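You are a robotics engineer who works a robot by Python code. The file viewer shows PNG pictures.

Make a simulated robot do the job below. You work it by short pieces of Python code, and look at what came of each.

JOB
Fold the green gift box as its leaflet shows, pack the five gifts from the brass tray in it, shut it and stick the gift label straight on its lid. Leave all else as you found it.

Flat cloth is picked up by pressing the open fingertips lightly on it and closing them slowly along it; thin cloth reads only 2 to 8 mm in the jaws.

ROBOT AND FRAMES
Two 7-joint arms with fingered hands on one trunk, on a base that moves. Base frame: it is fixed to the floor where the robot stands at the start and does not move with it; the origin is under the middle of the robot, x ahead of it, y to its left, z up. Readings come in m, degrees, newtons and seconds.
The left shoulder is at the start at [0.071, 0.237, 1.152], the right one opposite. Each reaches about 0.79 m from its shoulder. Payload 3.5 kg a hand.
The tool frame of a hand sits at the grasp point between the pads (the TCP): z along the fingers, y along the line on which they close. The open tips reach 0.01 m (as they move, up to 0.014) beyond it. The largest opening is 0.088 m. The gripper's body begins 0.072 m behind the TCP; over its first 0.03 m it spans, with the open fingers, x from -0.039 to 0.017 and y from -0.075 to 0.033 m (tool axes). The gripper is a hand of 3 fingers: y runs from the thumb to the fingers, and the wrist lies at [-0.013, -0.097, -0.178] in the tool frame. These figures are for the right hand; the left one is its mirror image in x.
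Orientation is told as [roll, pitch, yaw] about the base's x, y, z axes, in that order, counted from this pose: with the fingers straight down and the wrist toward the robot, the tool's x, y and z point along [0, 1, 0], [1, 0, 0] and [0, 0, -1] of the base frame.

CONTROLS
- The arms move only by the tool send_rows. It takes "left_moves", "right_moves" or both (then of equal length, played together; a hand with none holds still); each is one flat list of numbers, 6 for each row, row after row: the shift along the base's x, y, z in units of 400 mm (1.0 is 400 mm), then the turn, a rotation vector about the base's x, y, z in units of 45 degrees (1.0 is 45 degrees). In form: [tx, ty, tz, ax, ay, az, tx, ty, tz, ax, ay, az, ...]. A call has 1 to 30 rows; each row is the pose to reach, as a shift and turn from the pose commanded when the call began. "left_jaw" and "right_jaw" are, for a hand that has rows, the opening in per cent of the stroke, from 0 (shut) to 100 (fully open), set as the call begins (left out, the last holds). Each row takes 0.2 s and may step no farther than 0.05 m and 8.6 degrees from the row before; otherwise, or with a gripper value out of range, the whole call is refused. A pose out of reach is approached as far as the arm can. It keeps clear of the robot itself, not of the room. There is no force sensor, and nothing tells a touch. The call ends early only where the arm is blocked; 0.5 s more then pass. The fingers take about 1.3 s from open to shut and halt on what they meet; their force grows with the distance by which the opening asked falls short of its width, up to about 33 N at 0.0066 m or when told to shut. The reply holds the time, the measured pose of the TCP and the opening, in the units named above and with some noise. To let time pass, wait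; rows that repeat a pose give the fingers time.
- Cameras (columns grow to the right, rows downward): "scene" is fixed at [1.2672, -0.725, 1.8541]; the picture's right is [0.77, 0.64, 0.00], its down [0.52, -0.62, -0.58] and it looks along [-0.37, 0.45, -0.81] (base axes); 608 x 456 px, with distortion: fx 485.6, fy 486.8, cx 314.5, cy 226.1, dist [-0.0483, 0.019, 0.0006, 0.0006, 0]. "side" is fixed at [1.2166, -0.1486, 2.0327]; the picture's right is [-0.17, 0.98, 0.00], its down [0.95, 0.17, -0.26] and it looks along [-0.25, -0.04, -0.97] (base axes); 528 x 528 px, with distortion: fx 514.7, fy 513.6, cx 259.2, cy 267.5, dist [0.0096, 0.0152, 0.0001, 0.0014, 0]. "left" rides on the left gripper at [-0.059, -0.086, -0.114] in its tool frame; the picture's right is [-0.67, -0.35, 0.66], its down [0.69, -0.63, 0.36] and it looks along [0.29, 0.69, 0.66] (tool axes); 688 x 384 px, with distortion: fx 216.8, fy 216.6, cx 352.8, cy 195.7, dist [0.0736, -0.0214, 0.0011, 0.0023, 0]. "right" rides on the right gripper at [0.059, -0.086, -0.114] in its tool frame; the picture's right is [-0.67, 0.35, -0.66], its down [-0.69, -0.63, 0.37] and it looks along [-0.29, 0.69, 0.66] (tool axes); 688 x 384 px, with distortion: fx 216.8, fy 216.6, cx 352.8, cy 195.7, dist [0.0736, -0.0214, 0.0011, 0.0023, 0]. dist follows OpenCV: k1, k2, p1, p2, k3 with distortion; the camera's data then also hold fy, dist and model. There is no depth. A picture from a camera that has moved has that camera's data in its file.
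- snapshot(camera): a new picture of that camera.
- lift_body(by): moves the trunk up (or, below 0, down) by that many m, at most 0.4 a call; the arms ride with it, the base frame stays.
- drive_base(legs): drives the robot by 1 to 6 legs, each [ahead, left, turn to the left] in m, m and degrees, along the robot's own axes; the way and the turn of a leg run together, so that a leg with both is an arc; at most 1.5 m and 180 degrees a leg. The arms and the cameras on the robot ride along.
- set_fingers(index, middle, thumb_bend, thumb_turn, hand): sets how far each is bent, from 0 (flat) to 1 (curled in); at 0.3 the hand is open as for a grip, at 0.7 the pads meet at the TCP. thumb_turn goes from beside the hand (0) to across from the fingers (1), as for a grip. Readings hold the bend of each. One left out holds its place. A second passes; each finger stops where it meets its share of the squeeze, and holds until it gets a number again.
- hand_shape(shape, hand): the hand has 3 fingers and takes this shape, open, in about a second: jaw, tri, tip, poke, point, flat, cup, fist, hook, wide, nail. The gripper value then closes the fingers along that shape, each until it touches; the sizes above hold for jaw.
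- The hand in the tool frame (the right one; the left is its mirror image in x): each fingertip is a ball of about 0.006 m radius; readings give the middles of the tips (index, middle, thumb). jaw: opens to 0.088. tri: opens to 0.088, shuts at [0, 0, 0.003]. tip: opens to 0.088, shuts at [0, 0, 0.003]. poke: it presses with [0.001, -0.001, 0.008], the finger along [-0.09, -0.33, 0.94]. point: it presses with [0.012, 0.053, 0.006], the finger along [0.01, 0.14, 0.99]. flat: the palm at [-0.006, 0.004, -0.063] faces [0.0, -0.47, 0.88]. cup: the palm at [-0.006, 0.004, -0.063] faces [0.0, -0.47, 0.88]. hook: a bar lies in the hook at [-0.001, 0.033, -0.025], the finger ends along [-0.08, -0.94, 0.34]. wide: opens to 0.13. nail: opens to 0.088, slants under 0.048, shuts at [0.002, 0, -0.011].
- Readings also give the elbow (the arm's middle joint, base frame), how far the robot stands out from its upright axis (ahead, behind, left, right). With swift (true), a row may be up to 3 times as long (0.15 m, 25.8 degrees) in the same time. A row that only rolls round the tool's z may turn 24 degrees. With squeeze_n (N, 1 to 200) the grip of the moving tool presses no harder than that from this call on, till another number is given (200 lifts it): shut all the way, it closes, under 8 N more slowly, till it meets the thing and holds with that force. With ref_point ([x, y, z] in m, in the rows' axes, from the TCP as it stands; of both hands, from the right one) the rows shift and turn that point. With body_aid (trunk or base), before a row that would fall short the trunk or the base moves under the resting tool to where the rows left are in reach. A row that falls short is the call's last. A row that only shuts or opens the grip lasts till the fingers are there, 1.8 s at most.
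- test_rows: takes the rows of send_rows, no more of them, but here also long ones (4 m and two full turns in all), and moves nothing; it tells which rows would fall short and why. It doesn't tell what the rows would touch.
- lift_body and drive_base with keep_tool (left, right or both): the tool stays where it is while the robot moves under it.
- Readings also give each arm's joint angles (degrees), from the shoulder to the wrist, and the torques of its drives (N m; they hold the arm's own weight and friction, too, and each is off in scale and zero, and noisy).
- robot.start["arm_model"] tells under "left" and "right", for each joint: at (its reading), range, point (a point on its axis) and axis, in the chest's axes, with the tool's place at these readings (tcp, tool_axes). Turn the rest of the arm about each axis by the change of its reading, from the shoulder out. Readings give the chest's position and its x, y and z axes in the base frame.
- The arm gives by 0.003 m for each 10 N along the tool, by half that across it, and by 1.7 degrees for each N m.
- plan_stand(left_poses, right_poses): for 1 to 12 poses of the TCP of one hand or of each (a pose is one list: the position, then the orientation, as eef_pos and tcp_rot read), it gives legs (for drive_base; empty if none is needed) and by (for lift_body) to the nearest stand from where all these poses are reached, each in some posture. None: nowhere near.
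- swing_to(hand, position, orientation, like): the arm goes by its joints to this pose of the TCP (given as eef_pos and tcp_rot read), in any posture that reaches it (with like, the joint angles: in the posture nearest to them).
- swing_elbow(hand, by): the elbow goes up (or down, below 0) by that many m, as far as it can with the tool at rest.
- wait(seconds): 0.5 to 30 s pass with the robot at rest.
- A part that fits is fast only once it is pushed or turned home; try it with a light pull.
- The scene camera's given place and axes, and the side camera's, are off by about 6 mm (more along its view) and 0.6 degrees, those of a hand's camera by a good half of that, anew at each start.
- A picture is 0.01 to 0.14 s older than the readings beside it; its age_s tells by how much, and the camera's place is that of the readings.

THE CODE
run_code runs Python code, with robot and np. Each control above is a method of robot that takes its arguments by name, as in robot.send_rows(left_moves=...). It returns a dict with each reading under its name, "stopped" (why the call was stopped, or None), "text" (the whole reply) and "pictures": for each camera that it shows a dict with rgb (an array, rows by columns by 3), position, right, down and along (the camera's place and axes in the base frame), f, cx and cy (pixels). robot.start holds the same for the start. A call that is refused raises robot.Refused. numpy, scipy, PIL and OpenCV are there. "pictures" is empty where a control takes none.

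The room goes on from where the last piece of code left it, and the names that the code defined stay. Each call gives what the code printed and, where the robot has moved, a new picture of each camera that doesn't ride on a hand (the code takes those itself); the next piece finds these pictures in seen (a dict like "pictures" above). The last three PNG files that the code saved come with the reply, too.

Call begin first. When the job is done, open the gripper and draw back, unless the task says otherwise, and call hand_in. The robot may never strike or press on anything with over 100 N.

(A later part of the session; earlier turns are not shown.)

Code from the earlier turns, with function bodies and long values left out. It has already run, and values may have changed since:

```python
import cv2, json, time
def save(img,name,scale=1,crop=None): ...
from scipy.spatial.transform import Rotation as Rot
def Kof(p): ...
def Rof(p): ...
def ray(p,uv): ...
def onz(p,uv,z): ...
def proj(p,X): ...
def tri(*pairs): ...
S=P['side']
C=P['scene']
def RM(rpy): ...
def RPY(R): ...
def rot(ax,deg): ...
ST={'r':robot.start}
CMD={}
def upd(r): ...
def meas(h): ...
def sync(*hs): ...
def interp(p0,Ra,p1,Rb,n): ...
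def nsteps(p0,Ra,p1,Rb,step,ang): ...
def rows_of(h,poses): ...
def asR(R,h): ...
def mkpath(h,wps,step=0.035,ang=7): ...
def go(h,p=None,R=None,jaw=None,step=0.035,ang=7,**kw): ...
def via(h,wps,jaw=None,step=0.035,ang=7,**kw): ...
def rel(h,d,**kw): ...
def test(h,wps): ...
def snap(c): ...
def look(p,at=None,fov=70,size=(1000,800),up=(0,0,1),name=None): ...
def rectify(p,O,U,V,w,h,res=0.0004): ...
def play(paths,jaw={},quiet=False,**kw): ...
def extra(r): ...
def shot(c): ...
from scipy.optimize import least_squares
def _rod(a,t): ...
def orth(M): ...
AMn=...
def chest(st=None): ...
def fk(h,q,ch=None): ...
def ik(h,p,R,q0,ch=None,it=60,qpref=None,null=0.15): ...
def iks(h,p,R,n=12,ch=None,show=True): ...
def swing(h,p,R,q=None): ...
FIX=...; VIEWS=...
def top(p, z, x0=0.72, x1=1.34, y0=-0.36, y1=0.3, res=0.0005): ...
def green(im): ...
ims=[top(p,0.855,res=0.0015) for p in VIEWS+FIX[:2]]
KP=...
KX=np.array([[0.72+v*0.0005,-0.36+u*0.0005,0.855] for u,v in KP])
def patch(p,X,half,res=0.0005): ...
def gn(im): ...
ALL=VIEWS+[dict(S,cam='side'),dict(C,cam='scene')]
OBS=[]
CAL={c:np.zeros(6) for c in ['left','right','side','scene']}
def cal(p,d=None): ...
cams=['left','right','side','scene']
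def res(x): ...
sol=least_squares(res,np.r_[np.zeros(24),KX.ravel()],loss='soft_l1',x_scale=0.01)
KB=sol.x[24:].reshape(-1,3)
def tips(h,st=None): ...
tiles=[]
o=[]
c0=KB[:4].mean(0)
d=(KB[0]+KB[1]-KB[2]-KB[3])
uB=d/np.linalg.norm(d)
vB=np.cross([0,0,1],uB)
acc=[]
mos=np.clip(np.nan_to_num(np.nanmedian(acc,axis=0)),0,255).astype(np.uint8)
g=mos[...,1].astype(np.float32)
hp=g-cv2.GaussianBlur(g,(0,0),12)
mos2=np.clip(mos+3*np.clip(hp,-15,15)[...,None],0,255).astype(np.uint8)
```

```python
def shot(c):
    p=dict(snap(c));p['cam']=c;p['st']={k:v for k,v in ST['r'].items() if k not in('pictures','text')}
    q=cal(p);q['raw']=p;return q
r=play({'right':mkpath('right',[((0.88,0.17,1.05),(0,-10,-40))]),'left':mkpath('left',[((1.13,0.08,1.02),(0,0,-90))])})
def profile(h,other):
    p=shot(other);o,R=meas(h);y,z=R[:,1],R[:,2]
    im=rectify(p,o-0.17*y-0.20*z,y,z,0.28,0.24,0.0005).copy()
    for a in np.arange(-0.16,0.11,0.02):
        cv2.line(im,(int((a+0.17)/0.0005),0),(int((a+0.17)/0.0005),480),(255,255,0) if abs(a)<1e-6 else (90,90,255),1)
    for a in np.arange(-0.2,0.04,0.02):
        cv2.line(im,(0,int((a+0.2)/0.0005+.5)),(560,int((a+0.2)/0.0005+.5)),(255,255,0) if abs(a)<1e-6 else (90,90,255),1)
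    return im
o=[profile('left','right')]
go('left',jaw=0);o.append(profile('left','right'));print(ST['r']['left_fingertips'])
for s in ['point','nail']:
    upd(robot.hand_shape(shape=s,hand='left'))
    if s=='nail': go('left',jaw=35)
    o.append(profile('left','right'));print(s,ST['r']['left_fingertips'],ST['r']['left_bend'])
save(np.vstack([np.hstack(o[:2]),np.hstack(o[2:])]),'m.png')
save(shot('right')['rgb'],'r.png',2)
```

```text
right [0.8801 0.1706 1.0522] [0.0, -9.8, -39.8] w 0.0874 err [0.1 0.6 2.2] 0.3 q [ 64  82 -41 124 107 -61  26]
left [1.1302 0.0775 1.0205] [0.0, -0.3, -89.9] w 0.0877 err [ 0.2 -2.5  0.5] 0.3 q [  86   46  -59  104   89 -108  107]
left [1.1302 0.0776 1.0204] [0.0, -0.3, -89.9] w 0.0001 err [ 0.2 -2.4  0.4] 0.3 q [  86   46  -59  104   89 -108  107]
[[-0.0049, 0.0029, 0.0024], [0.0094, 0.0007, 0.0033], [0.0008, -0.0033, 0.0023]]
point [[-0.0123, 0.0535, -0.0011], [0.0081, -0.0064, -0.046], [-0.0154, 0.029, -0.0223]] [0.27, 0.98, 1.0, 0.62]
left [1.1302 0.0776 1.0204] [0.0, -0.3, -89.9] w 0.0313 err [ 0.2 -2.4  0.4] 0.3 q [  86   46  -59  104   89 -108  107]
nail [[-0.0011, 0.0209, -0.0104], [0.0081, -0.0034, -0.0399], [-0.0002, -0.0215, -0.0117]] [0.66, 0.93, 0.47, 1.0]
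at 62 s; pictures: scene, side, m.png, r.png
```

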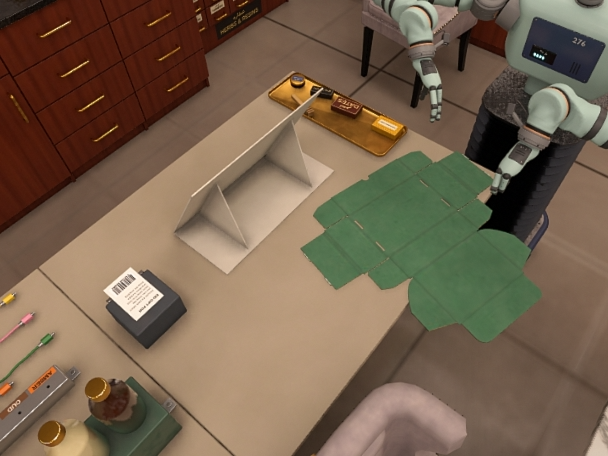

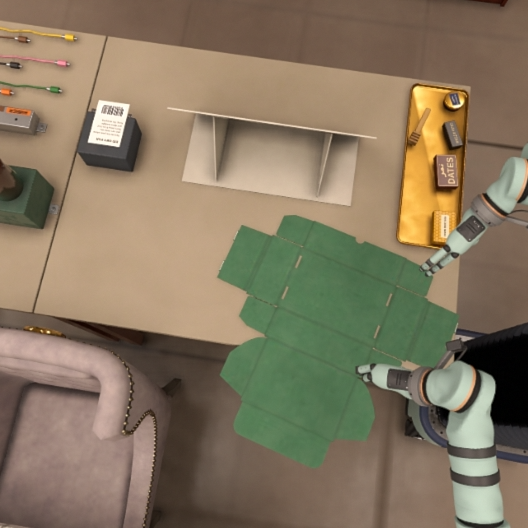

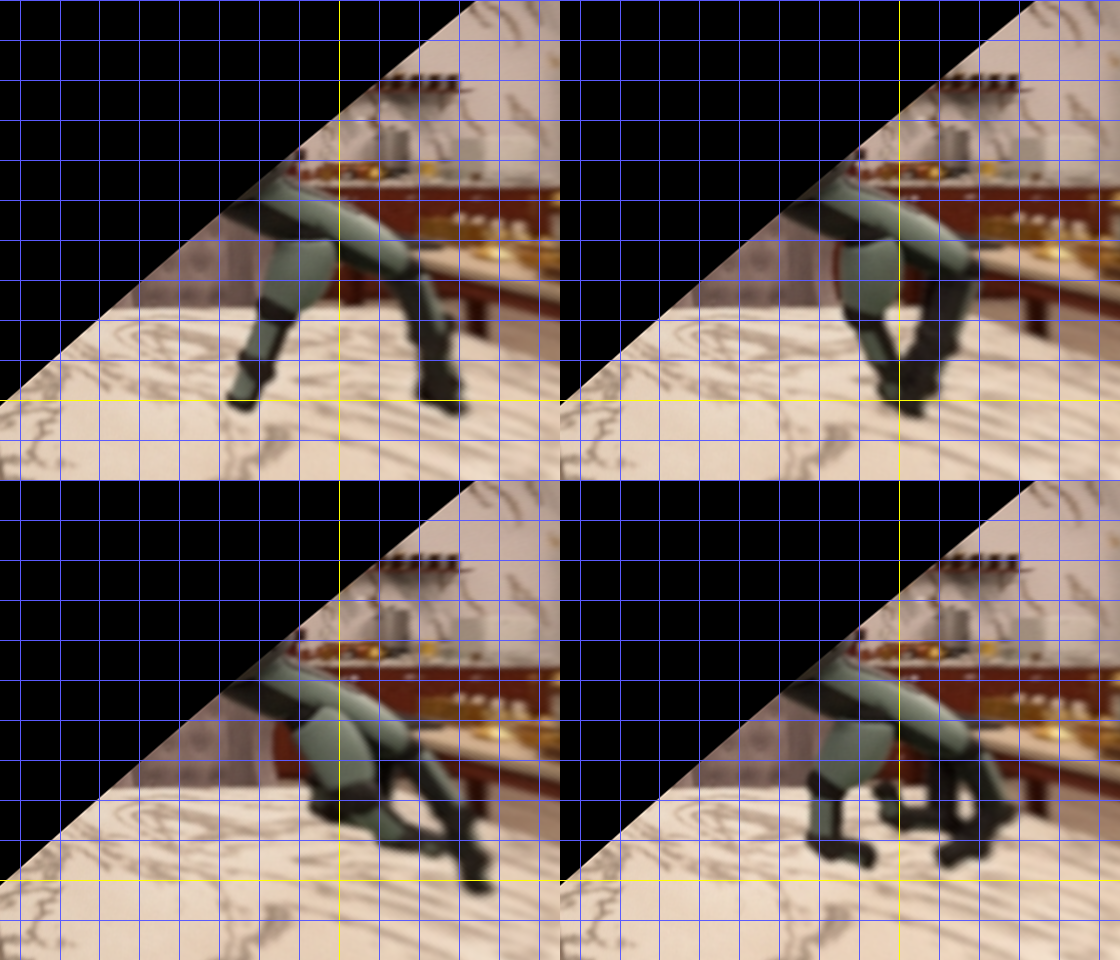

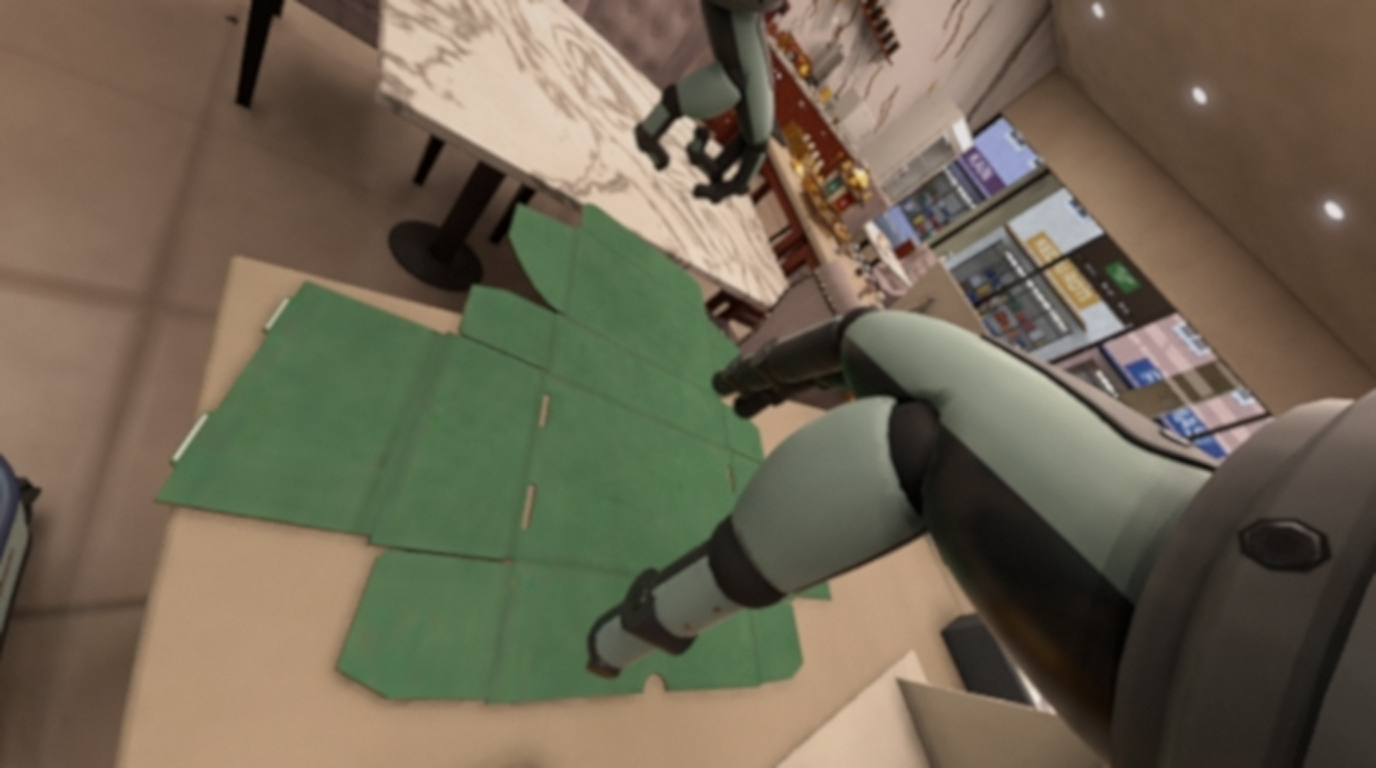

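```python
upd(robot.hand_shape(shape='jaw',hand='left'))
mm=1e-3
# panel: parent, hinge point (flat coords, mm), outward direction, outline
def mir(pl): return [(-u,v) for u,v in pl]
ear_b=[(118,81),(191,81),(191,135),(168,147),(118,151)]
ear_f=[(u,-v) for u,v in ear_b]
dust=[(109,156),(125,160),(140,170),(160,194),(176,222),(176,274),(109,298)]
PAN={'base':(None,None,None,[(-122,-78),(122,-78),(122,78),(-122,78)]),
'f':('base',(0,-78),(0,-1),[(-118,-78),(118,-78),(118,-153),(10,-153),(0,-143),(-10,-153),(-118,-153)]),
'b':('base',(0,78),(0,1),[(-118,78),(118,78),(118,153),(-118,153)]),
'lid':('b',(0,153),(0,1),[(-109,153),(109,153),(109,305),(-109,305)]),
't':('lid',(0,305),(0,1),[(-105,305),(105,305),(105,360),(101,370),(91,374),(-91,374),(-101,370),(-105,360)])}
for s,sg in (('r',1),('l',-1)):
    M=(lambda x:x) if sg>0 else mir
    PAN['ef'+s]=('f',(118*sg,0),(sg,0),M(ear_f));PAN['eb'+s]=('b',(118*sg,0),(sg,0),M(ear_b))
    PAN['s'+s]=('base',(122*sg,0),(sg,0),M([(122,-78),(196,-78),(196,78),(122,78)]))
    PAN['p'+s]=('s'+s,(196*sg,0),(sg,0),M([(196,-75),(204,-75),(204,75),(196,75)]))
    PAN['i'+s]=('p'+s,(204*sg,0),(sg,0),M([(204,-74),(276.5,-71.5),(276.5,71.5),(204,74)]))
    PAN['d'+s]=('lid',(109*sg,0),(sg,0),M(dust))
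ZT=0.8505
B=dict(x=c0[0],y=c0[1],z=0.852,yaw=-103.74,rx=0.,ry=0.,**{k:0. for k in PAN if k!='base'})
def frames(B):
    F={'base':(rot('z',B['yaw'])@rot('x',B['rx'])@rot('y',B['ry']),np.array([B['x'],B['y'],B['z']]))}
    for k,(par,hp,d,_) in PAN.items():
        if par is None: continue
        R,t=F[par];h=np.array([hp[0],hp[1],0])*mm;Ri=_rod(np.array([d[1],-d[0],0.]),np.radians(B[k]))
        F[k]=(R@Ri,t+R@(h-Ri@h))
    return F
def W(k,u,v,w=0,b=None,**ch):
    R,t=frames(dict(b or B,**ch))[k];return R@(np.array([u,v,w],float)*mm)+t
def Bp(u,v,w=0): return W('base',u,v,w)
def Bi(X): R,t=frames(B)['base'];return (np.array(X)-t)@R/mm
def RB(): return rot('z',B['yaw'])
def polys(B):
    F=frames(B);return {k:(np.c_[np.array(PAN[k][3],float),np.zeros(len(PAN[k][3]))]*mm)@F[k][0].T+F[k][1] for k in PAN}
def overlay(p,b=None,scale=2,crop=None,draw=True):
    im=p['rgb'];x0=y0=0
    if crop is not None: x0,y0,x1,y1=crop;im=im[y0:y1,x0:x1]
    im=cv2.resize(im,None,fx=scale,fy=scale,interpolation=cv2.INTER_CUBIC)
    if draw:
      for k,pl in polys(b or B).items():
        for i in range(len(pl)):
            uv=proj(p,np.linspace(pl[i],pl[(i+1)%len(pl)],8))
            if (uv<-5000).any(): continue
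            cv2.polylines(im,[np.round(((uv-[x0,y0]+.5)*scale-.5)*16).astype(np.int32)],False,(255,230,0),1,cv2.LINE_AA,4)
    return im
def boxcrop(p,half=130,b=None):
    b=b or B;c=proj(p,np.array([b['x'],b['y'],b['z']+0.06]));H,Wd=p['rgb'].shape[:2]
    x0=int(np.clip(c[0]-half,0,Wd-2*half));y0=int(np.clip(c[1]-half,0,H-2*half));return (x0,y0,x0+2*half,y0+2*half)
PIC={}
def show(hands=('left','right'),half=130,scale=3,draw=True):
    for c in ('side','scene')+tuple(hands): PIC[c]=shot(c)
    reshow(hands,half,scale,draw)
def reshow(hands=('left','right'),half=130,scale=3,draw=True):
    cr={c:boxcrop(PIC[c],half) for c in('side','scene')}
    for c in cr: PIC[c]['crop']=(cr[c],scale)
    save(np.hstack([overlay(PIC[c],None,scale,cr[c],draw) for c in('side','scene')]),'fix.png')
    for h in hands: save(overlay(PIC[h],None,2,None,draw),h+'.png')
def handsph(h,shape='jaw',op=1.0):
    L=lambda a,b:np.array(a)*op+np.array(b)*(1-op)
    ch=[]
    if shape=='jaw':
        ch.append([(0,)+tuple(x) for x in L([(-15,-75,16),(-27,-50,14),(-36,-35,9),(-43,-15,8),(-49.5,1,6.5)],[(-13,-72,16),(-14,-50,15),(-11,-30,9),(-7,-12,8),(-5,3,6.5)])])
        F=L([(28,-68,11),(45,-40,9),(50,-15,8),(50,2.5,6.5)],[(28,-68,11),(22,-40,9),(15,-20,8),(5,3,6.5)])
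        ch.append([(x,)+tuple(f) for x,f in zip((8,7,6,5),F)]);ch.append([(x,)+tuple(f) for x,f in zip((-13,-12,-10,-9),F)])
    elif shape=='point':
        ch.append([(8,28,-68,11),(10,43,-40,9),(12,52,-20,8),(12.3,53.5,-1,6.5)])
        ch.append([(-13,28,-68,11),(-11,24,-35,9),(-9,0,-32,8),(-8,-6,-46,6.5)])
        ch.append([(8,-10,-75,16),(12,0,-45,14),(15,15,-28,9),(15.4,29,-22,6.5)])
    for x in (4,-10): ch.append([(x,28,-68,11),(x,10,-85,14),(x,-20,-98,16),(x-3,-45,-112,22)])
    ch.append([(-10,-50,-122,30),(-13,-72,-145,40),(-13,-97,-178,48)])
    ch.append([(59,-86,-114,20),(55,-95,-135,20),(20,-85,-150,15)])
    o=[]
    for c in ch:
        c=np.array(c,float)
        for i in range(len(c)-1): o+=list(np.linspace(c[i],c[i+1],4))
    o=np.array(o)*mm
    if h=='left': o[:,0]*=-1
    return o
def dpoly(Pl,pl):
    pl=np.array(pl,float)*mm;a=pl;b=np.roll(pl,-1,0);q=Pl[:,None,:2]
    t=np.clip(((q-a)*(b-a)).sum(-1)/((b-a)**2).sum(-1),0,1);d=np.linalg.norm(q-(a+t[...,None]*(b-a)),axis=-1).min(1)
    cr=((a[:,1]>q[...,1])!=(b[:,1]>q[...,1]))&(q[...,0]<(b[:,0]-a[:,0])*(q[...,1]-a[:,1])/(b[:,1]-a[:,1]+1e-12)+a[:,0])
    d[cr.sum(1)%2==1]=0
    return np.hypot(d,Pl[:,2])
OBST={'table':((0.34,-0.72,0.78),(1.102,0.278,ZT)),'tray':((0.35,0.11,0.85),(0.80,0.275,0.885)),'leaflet':((0.54,-0.425,0.85),(0.70,0.0,1.12))}
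def sphW(h,p,R,shape='jaw',op=1.0):
    s=handsph(h,shape,op);return s[:,:3]@R.T+p,s[:,3]
def clear(h,p,R,b=None,shape='jaw',op=1.0,other=None):
    X,r=sphW(h,p,R,shape,op);F=frames(b or B);o={}
    for k in PAN: o[k]=(dpoly((X-F[k][1])@F[k][0],PAN[k][3])-r).min()-0.001
    for k,(lo,hi) in OBST.items(): o[k]=(np.linalg.norm(np.maximum(0,np.maximum(np.array(lo)-X,X-np.array(hi))),axis=1)-r).min()
    if other is not None: o['hand']=(np.linalg.norm(X[:,None]-other[0],axis=-1)-r[:,None]-other[1]).min()
    return o
def cs(o,lim=0.015): return {k:round(v*1000) for k,v in o.items() if v<lim}
show()
```

```text
at 63 s; pictures: scene, side, fix.png, left.png, right.png
```

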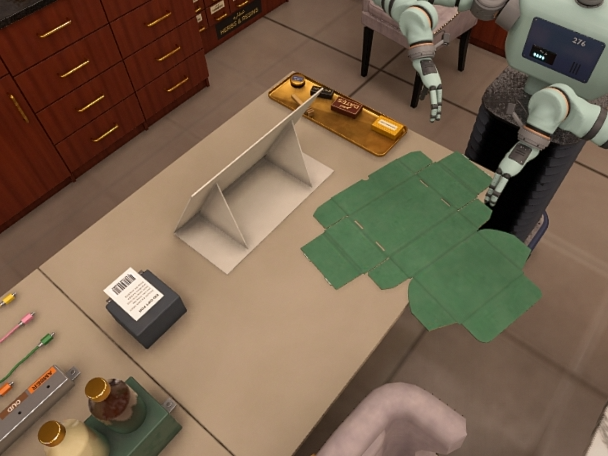

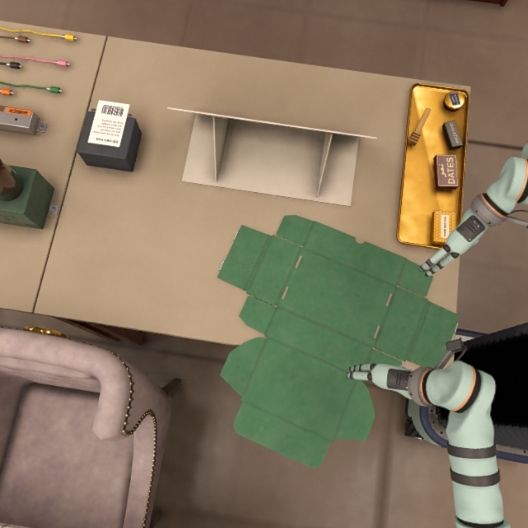

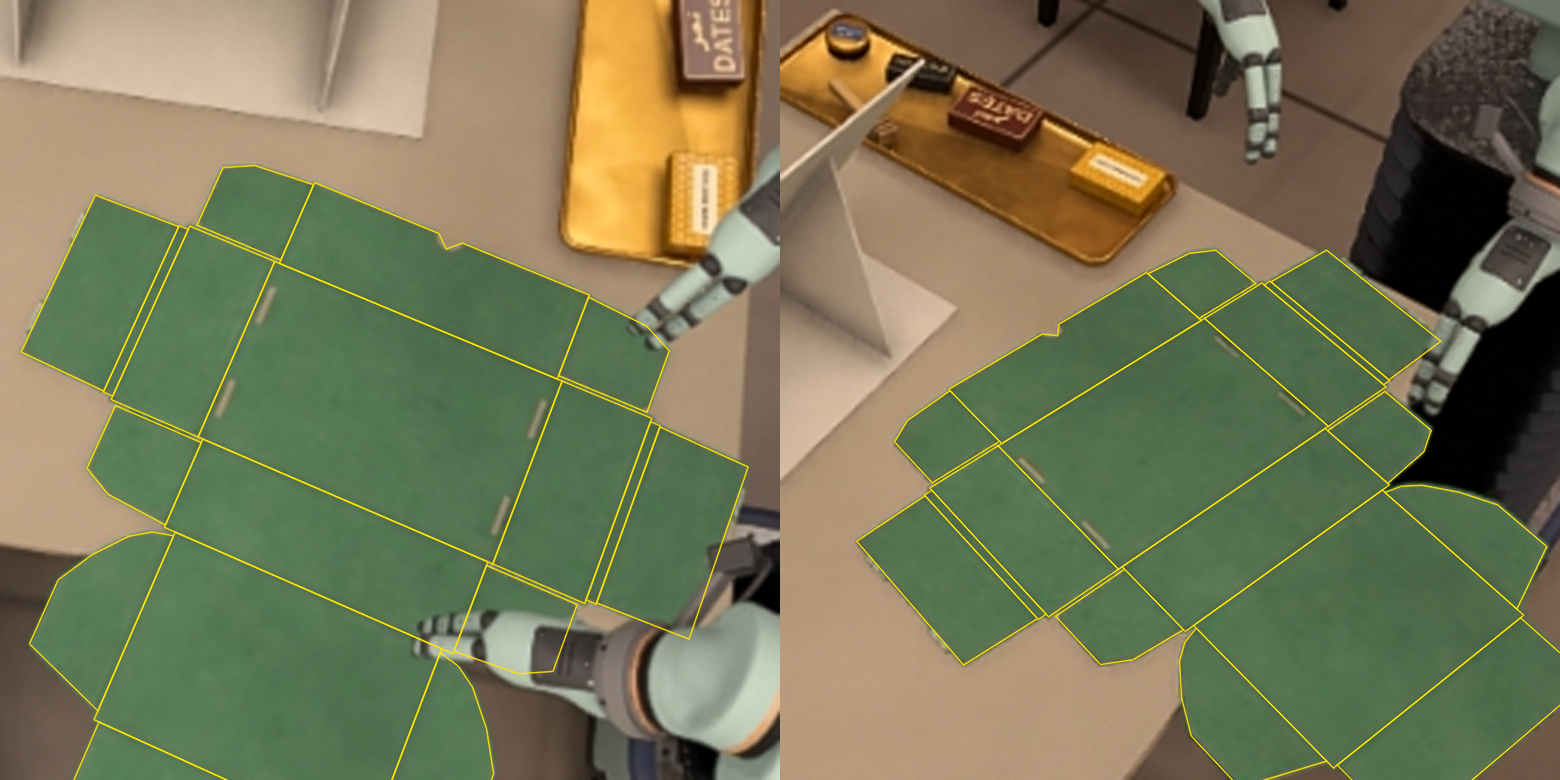

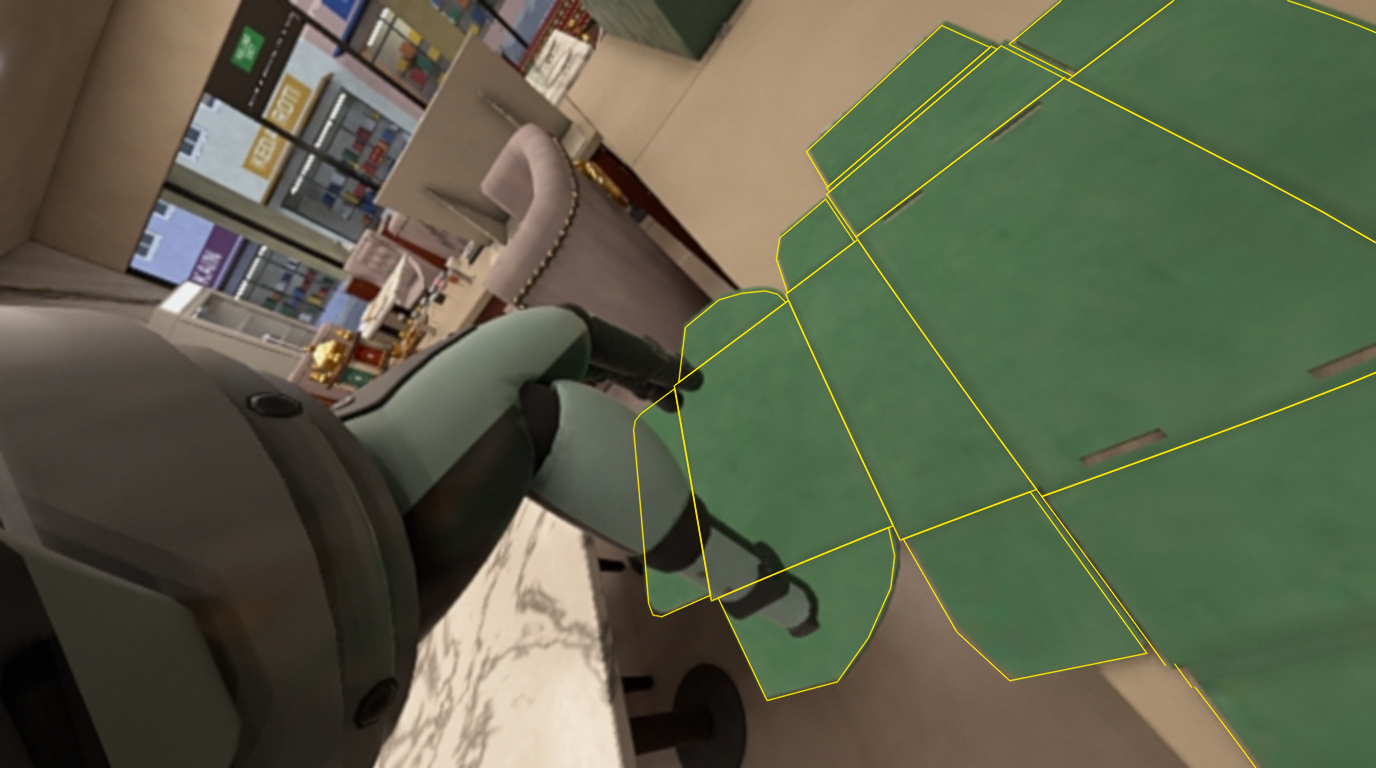

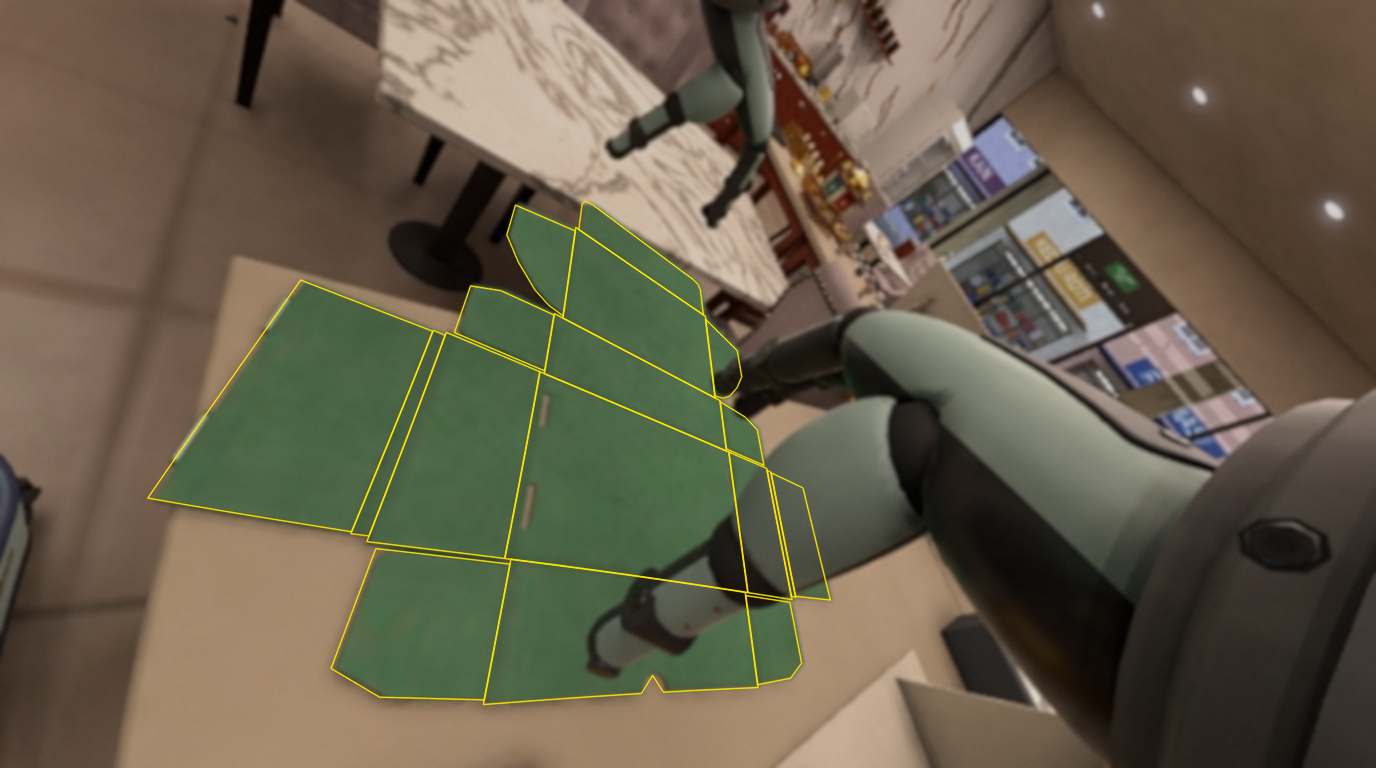

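```python
def Rzy(z,y):
    z=np.array(z,float);z/=np.linalg.norm(z);y=np.array(y,float);y=y-z*(y@z);y/=np.linalg.norm(y);return np.array([np.cross(y,z),y,z]).T
def RBx(z,y): return RB()@Rzy(z,y)
def sd(a): return np.sin(np.radians(a))
def cd(a): return np.cos(np.radians(a))
def tipsT(h): return np.array(ST['r'][h+'_fingertips'])
def place(R,X,tp): return np.array(X)-R@np.array(tp)
def trace(h,poses,q0=None,bs=None,shape='jaw',op=1.0,other=None,every=1,ch=None):
    q=np.array(ST['r'][h+'_joint angles'] if q0 is None else q0,float);m=AMn[h]
    for i,(p,R) in enumerate(poses):
        q,e,pts=ik(h,p,R,q,ch,it=25,null=0.05)
        if i%every==0 or i==len(poses)-1:
            print(i,np.round(p,3),np.round(q).astype(int),'e%.3f'%e,'elb',np.round(pts[3],2),cs(clear(h,p,R,None if bs is None else bs[i],shape,op,other)))
    return q
# right hold
Rh=RBx((0,sd(28),-cd(28)),(1,0,0))
T=tipsT('right')@Rh.T;print(T)
ph=Bp(-10,30,0)+np.array([0,0,0.0065-T[:,2].min()])
trace('right',mkpath('right',[(ph+[0,0,0.05],Rh),(ph,Rh)]),every=4)
for th in (90,105,115,120): print(th,cs(clear('right',ph,Rh,dict(B,b=th))))
def backpose(th,v=215,u=-30,pitch=None,yaw=None):
    pitch=np.interp(th,[0,40,90,130],[28,15,-15,-25]) if pitch is None else pitch
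    yaw=np.interp(th,[0,90,130],[0,10,25]) if yaw is None else yaw
    R=RB()@rot('z',-yaw)@Rzy((cd(pitch),0,sd(pitch)),(0,-1,0))
    return place(R,W('b',u,v,-7.5,b=None if False else dict(B,b=th)),(0.008,0.0502,0.0027)),R
ths=np.arange(0,121,15);ps=[backpose(t) for t in ths]
o=iks('left',*ps[0],15)
trace('left',ps,o[0][0],[dict(B,b=t) for t in ths],other=sphW('right',ph,Rh))
```

```text
[[-0.0063 -0.0493  0.0001]
 [-0.0183 -0.0473 -0.0067]
 [ 0.0126  0.0489 -0.0006]]
0 [0.89  0.153 1.037] [ 63  77 -42 122  99 -61  36] e0.000 elb [0.56 0.4  1.15] {}
4 [0.931 0.086 0.983] [ 62  59 -45 112  76 -68  70] e0.000 elb [0.61 0.35 1.08] {}
8 [0.972 0.019 0.929] [ 59  38 -41  94  60 -78  93] e0.000 elb [0.69 0.32 1.02] {}
11 [0.983 0.002 0.865] [ 52  27 -36  84  48 -74  91] e0.000 elb [0.73 0.34 0.97] {'base': -1, 'table': 2}
90 {'base': -1, 'table': 2}
105 {'base': -1, 'lid': -10, 'dl': -4, 'table': 2}
115 {'base': -1, 'lid': -17, 't': 14, 'dl': -12, 'table': 2}
120 {'base': -1, 'lid': -16, 't': -5, 'dl': -7, 'table': 2}
Traceback (most recent call last):
  File "code19", line 29, in <module>
    trace('left',ps,o[0][0],[dict(B,b=t) for t in ths],other=sphW('right',ph,Rh))
                    ~^^^
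IndexError: list index out of range
at 63 s; pictures: none, as the robot has not moved
```

```python
def level(h,R):
    # turn about the horizontal axis across the jaw so that the thumb and the lowest finger are level
    for _ in range(3):
        T=tipsT(h)@R.T;f=T[:2][np.argmin(T[:2,2])];d=f-T[2];ax=np.cross(d,[0,0,1])
        R=rot(ax,-np.degrees(np.arcsin(d[2]/np.linalg.norm(d))))@R
    return R
def holdpose(h,u,v,R,dz=0):
    R=level(h,R);T=tipsT(h)@R.T;f=T[:2][np.argmin(T[:2,2])];mid=(f+T[2])/2
    return Bp(u,v,0)+np.array([0,0,0.0065+dz])-mid,R
ph,Rh=holdpose('right',-10,10,RBx((0,sd(35),-cd(35)),(1,0,0)))
print(tipsT('right')@Rh.T)
for th in (90,105,115,120): print(th,cs(clear('right',ph,Rh,dict(B,b=th))))
c,Rc=chest()
for dz in (0,-0.1,-0.2):
    ch=(c+[0,0,dz],Rc);print('dz',dz)
    for pit,yw in ((28,0),(28,-25),(15,-25)):
        print(' left',pit,yw);iks('left',*backpose(0,pitch=pit,yaw=yw),8,ch=ch)
    print(' right');iks('right',ph,Rh,4,ch=ch)
```

```text
[[-0.0063 -0.0491  0.0042]
 [-0.0176 -0.0479 -0.0039]
 [ 0.0126  0.0487 -0.0039]]
90 {'base': -1, 'table': 1}
105 {'base': -1, 'table': 1}
115 {'base': -1, 'lid': -2, 'dl': -2, 'table': 1}
120 {'base': -1, 'lid': -16, 'dl': -14, 'table': 1}
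dz 0
 left 28 0
 left 28 -25
   [ 49  31 -74  53 -89 -70  85] margin 51 elbow [1.39 0.36 0.95] (from now)
   [ 31  11 -12  52 -21  51 -97] margin 34 elbow [1.33 0.42 0.88] 
   [ 34  -8  29  52 136 -64 135] margin 15 elbow [1.25 0.43 0.88] 
 left 15 -25
   [ 45  38 -68  69 -85 -51  73] margin 61 elbow [1.43 0.37 0.95] (from now)
   [ 25  12 -12  68 -25  27 -72] margin 35 elbow [1.34 0.45 0.87] 
 right
   [ 42  23 -24  88  42 -68  80] margin 46 elbow [0.74 0.37 0.93] (from now)
dz -0.1
 left 28 0
   [  63   44  -85   57 -102  -73  117] margin 55 elbow [1.43 0.32 0.93] (from now)
   [ 41  28 -23  56 -30  60 -67] margin 51 elbow [1.39 0.37 0.83] 
 left 28 -25
   [ 47  43 -63  80 -86 -53  65] margin 64 elbow [1.45 0.37 0.88] (from now)
   [ 27  16 -13  79 -18  26 -80] margin 39 elbow [1.35 0.44 0.78] 
 left 15 -25
   [ 41  44 -50  90 -76 -32  46] margin 54 elbow [1.46 0.39 0.86] (from now)
   [ 26  21 -17  89 -22   4 -54] margin 44 elbow [1.38 0.45 0.78] 
 right
   [ 53  32 -27  96  55 -81  93] margin 48 elbow [0.71 0.33 0.88] (from now)
dz -0.2
 left 28 0
   [  69   56  -81   76 -103  -59  110] margin 61 elbow [1.47 0.33 0.89] (from now)
   [ 42  35 -21  75 -30  42 -48] margin 58 elbow [1.43 0.38 0.75] 
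   [ 94 -11 125  76 144 145 -94] margin 12 elbow [1.17 0.29 0.89] 
 left 28 -25
   [ 45  48 -48  95 -77 -35  43] margin 49 elbow [1.47 0.38 0.79] (from now)
   [ 30  22 -13  95 -36   6 -45] margin 45 elbow [1.38 0.42 0.69] 
 left 15 -25
   [ 35  37 -26 103 -20 -17 -28] margin 41 elbow [1.44 0.4  0.74] 
   [ 40  45 -35 103 -37 -23   1] margin 41 elbow [1.47 0.39 0.77] (from now)
   [ 36  38 -27 103 148  17 149] margin 16 elbow [1.45 0.4  0.74] 
 right
   [ 68  42 -34  97  70 -87 103] margin 47 elbow [0.68 0.3  0.87] (from now)
   [ 103   60  -88   98 -132   50  -89] margin 32 elbow [0.66 0.31 1.04]
at 63 s; pictures: none, as the robot has not moved
```

```python
def backpose(th,v=215,u=-40):
    pitch=np.interp(th,[0,40,90,130],[25,12,-15,-25]);yaw=np.interp(th,[0,45,90,130],[-25,-10,5,20])
    R=RB()@rot('z',yaw)@Rzy((cd(pitch),0,sd(pitch)),(0,-1,0))
    return place(R,W('b',u,v,-7.5,b=dict(B,b=th)),(0.008,0.0502,0.0027)),R
for yw in (25,-25): print(yw,(RB()@rot('z',yw))[:,0])
def backpose(th,v=215,u=-40):
    pitch=np.interp(th,[0,40,90,130],[25,12,-15,-25]);yaw=np.interp(th,[0,45,90,130],[25,10,-5,-20])
    R=RB()@rot('z',yaw)@Rzy((cd(pitch),0,sd(pitch)),(0,-1,0))
    return place(R,W('b',u,v,-7.5,b=dict(B,b=th)),(0.008,0.0502,0.0027)),R
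p0,Ra=backpose(0);uB=RB()[:,0];vB=RB()[:,1]
a1=p0-0.17*uB+0.03*vB+[0,0,0.12];a2=p0-0.17*uB+0.03*vB+[0,0,-0.025];a3=p0+[0,0,-0.025]
path=mkpath('left',[(a1,Ra),(a2,Ra),(a3,Ra)])
q=trace('left',path,every=3)
ths=np.arange(0,116,15);ps=[backpose(t) for t in ths]
trace('left',ps,q,[dict(B,b=t) for t in ths],other=sphW('right',ph,Rh))
r=robot.test_rows(left_moves=rows_of('left',[(a1,Ra),(a2,Ra),(a3,Ra)]+ps));print(r['text'])
```

```text
25 [ 0.1953 -0.9808  0.    ]
-25 [-0.6258 -0.78    0.    ]
0 [1.138 0.084 1.017] [  86   48  -62  108   85 -109  106] e0.000 elb [1.41 0.28 1.15] {}
3 [1.163 0.096 1.007] [  82   49  -66  119   71 -117  103] e0.000 elb [1.43 0.29 1.13] {}
6 [1.188 0.107 0.996] [  64   46  -58  127   47 -123   84] e0.000 elb [1.44 0.31 1.05] {}
9 [1.213 0.119 0.986] [  44   44  -51  132   10 -105   51] e0.000 elb [1.46 0.38 0.97] {}
12 [1.238 0.131 0.976] [ 28  49 -47 132 -21 -77  33] e0.000 elb [1.49 0.45 0.95] {}
15 [1.263 0.142 0.966] [ 16  54 -42 127 -53 -53  32] e0.000 elb [1.52 0.51 0.95] {}
18 [1.288 0.154 0.956] [ 13  63 -44 119 -88 -49  53] e0.000 elb [1.55 0.52 0.99] {}
21 [1.288 0.154 0.869] [ 18  56 -56 102 -95 -62  66] e0.000 elb [1.53 0.5  0.96] {}
24 [1.275 0.123 0.811] [ 26  47 -65  83 -95 -70  75] e0.000 elb [1.49 0.46 0.93] {}
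27 [1.233 0.028 0.811] [ 41  35 -69  62 -93 -68  81] e0.000 elb [1.42 0.39 0.93] {}
28 [ 1.219 -0.004  0.811] [ 46  30 -71  51 -92 -68  86] e0.000 elb [1.39 0.37 0.93] {}
0 [ 1.219 -0.004  0.836] [ 46  34 -71  61 -90 -64  80] e0.000 elb [1.41 0.37 0.94] {'lid': -1, 't': 8}
1 [ 1.217 -0.007  0.872] [ 48  43 -71  73 -89 -54  78] e0.000 elb [1.44 0.37 0.97] {'lid': -1, 'dl': 12}
2 [ 1.205 -0.008  0.906] [ 51  49 -70  83 -88 -44  77] e0.000 elb [1.47 0.36 1.  ] {'lid': -1, 'dl': 8}
3 [ 1.186 -0.006  0.935] [ 54  53 -69  90 -87 -33  76] e0.000 elb [1.48 0.36 1.03] {'lid': -3, 'dl': 5}
4 [ 1.159 -0.003  0.959] [ 57  54 -65  95 -83 -18  71] e0.000 elb [1.48 0.35 1.04] {'lid': -3, 'dl': 5}
5 [1.128 0.001 0.975] [ 62  54 -64  96 -63  -5  53] e0.000 elb [1.47 0.34 1.06] {'lid': -2, 'dl': 11}
6 [1.093 0.006 0.982] [ 74  54 -75  95 -46  -1  47] e0.000 elb [1.46 0.31 1.11] {'lid': 0}
7 [1.057 0.01  0.98 ] [ 78  49 -76  90 -42   7  41] e0.000 elb [1.43 0.29 1.11] {'lid': -2}
every row is in reach
left fingertips at the last pose, as now bent (base frame): [[1.012, 0.028, 0.975], [1.01, 0.024, 0.988], [1.102, -0.013, 0.979]]
at 63 s; pictures: scene, side
```

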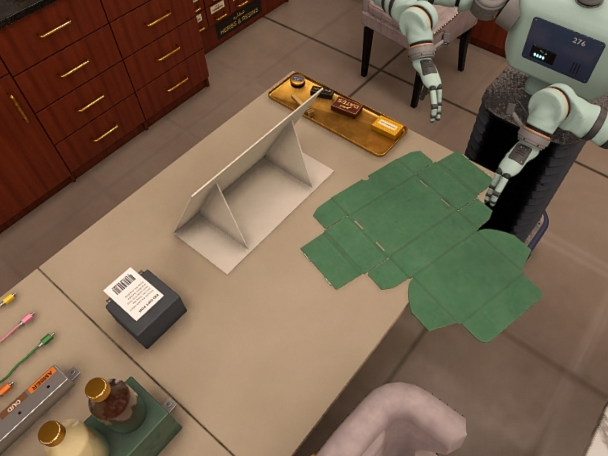

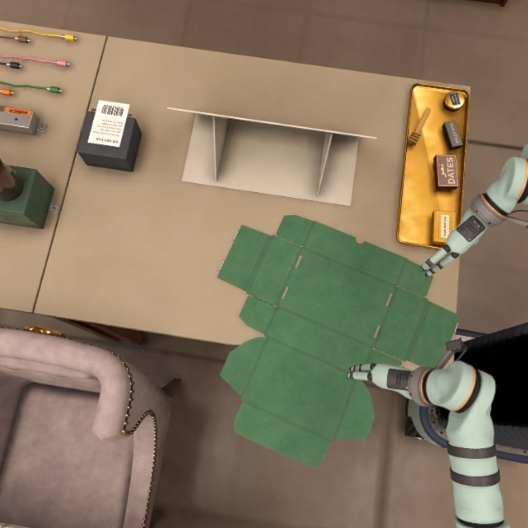

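```python
def wrench(h,tau0,st=None):
    st=st or ST['r'];pp,RR,pts,axs=fk(h,st[h+'_joint angles'],chest(st))
    J=np.cross(axs,pp-pts).T;dt=np.array(st[h+'_joint torques'])-tau0
    return np.linalg.lstsq(J.T,dt,rcond=None)[0]
via('right',[(ph+[0,0,0.05],Rh),(ph+[0,0,0.008],Rh)])
upd(robot.wait(seconds=0.5));tau0=np.array(ST['r']['right_joint torques'])
for dz in (0.006,0.004,0.002,0.0,-0.001,-0.002,-0.003,-0.004):
    go('right',ph+[0,0,dz],Rh,quiet=True)
    print(dz,np.round((meas('right')[0]-CMD['right'][0])*1000,1),np.round(tips('right')[:,2],4),ST['r']['right_bend'],ST['r']['right_width'],np.round(wrench('right',tau0),1),ST['r']['right_joint torques'])
```

```text
right [0.9637 0.0075 0.871 ] [34.9, -3.8, -103.4] w 0.0874 err [-2.   1.2  0.6] 0.4 q [ 54  40 -47  91  45 -58 100]
0.006 [-1.5  0.2  1.1] [0.8736 0.8655 0.8657] [0.3, 0.3, 0.3, 0.97] 0.0874 [-0.   0.6 -0.4] [10.55, 2.9, 5.62, 1.34, -0.18, 0.38, 0.06]
0.004 [-0.4  0.5  0.1] [0.8705 0.8624 0.8628] [0.3, 0.3, 0.3, 0.97] 0.0874 [ 1.1 -1.7 -0.9] [11.45, 2.81, 5.3, 1.14, -0.18, 0.42, 0.0]
0.002 [-0.   0.5 -0.4] [0.8681 0.86   0.8602] [0.3, 0.3, 0.3, 0.97] 0.0874 [-0.5  2.1 -0.2] [10.4, 2.99, 5.26, 1.56, -0.16, 0.27, 0.08]
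0.0 [0.1 1.7 0.9] [0.8675 0.8594 0.8594] [0.3, 0.3, 0.3, 0.97] 0.0874 [ 0.6  0.2 -2.8] [9.59, 2.62, 4.59, 0.92, -0.05, 0.26, 0.09]
-0.001 [0.2 1.6 1.7] [0.8673 0.8592 0.8592] [0.3, 0.3, 0.3, 0.97] 0.0874 [ 0.8  0.6 -3.6] [9.08, 2.49, 4.1, 0.83, 0.13, 0.26, 0.09]
-0.002 [-0.   1.6  2.6] [0.8674 0.8593 0.8588] [0.3, 0.3, 0.3, 0.97] 0.088 [ 1.2  0.8 -5.7] [8.05, 2.17, 3.17, 0.53, 0.29, -0.03, 0.07]
-0.003 [0.4 1.4 3.4] [0.8671 0.859  0.858 ] [0.3, 0.3, 0.29, 0.97] 0.0876 [ 0.4  1.4 -7. ] [7.38, 2.65, 2.1, 0.12, 0.38, -0.26, 0.0]
-0.004 [0.3 1.5 4.6] [0.8675 0.8594 0.8591] [0.3, 0.3, 0.33, 0.97] 0.088 [ 1.   0.7 -9. ] [6.7, 2.44, 1.31, -0.33, 0.57, -0.44, -0.14]
at 70 s; pictures: scene, side
```

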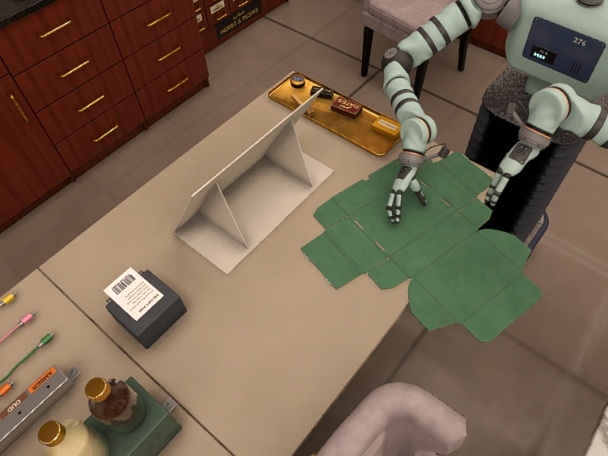

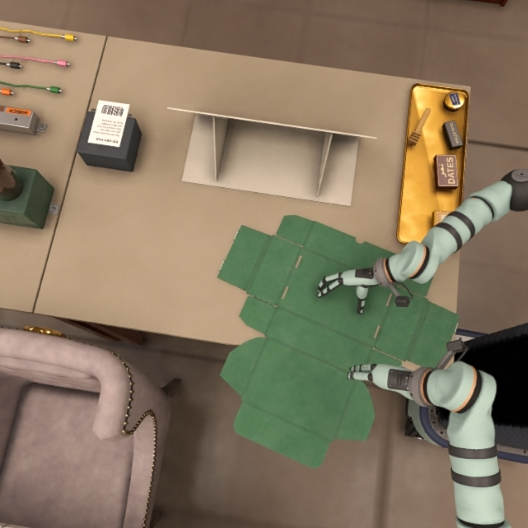

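```python
B['z']=0.8525
r=via('left',[(a1,Ra),(a2,Ra),(a3,Ra)])
tauL=np.array(ST['r']['left_joint torques'])
if r['ok']:
    play({'left':mkpath('left',[backpose(t) for t in np.arange(0,41,5)],step=0.012)})
    B['b']=40
    print(np.round(wrench('right',tau0),1))
show()
```

```text
left [ 1.2173 -0.0044  0.8131] [114.7, -0.1, -169.0] w 0.0832 err [-1.6 -0.5  2. ] 0.4 q [  65   29 -118   53  -40  -94   95]
left [ 1.1948 -0.0098  0.9276] [101.8, 0.1, 177.7] w 0.0819 err [ 1.6 -2.6  1.2] 0.3 q [  90   47 -127   87  -45  -79   96]
[ -0.9   2.9 -10.6]
at 81 s; pictures: scene, side, fix.png, left.png, right.png
```

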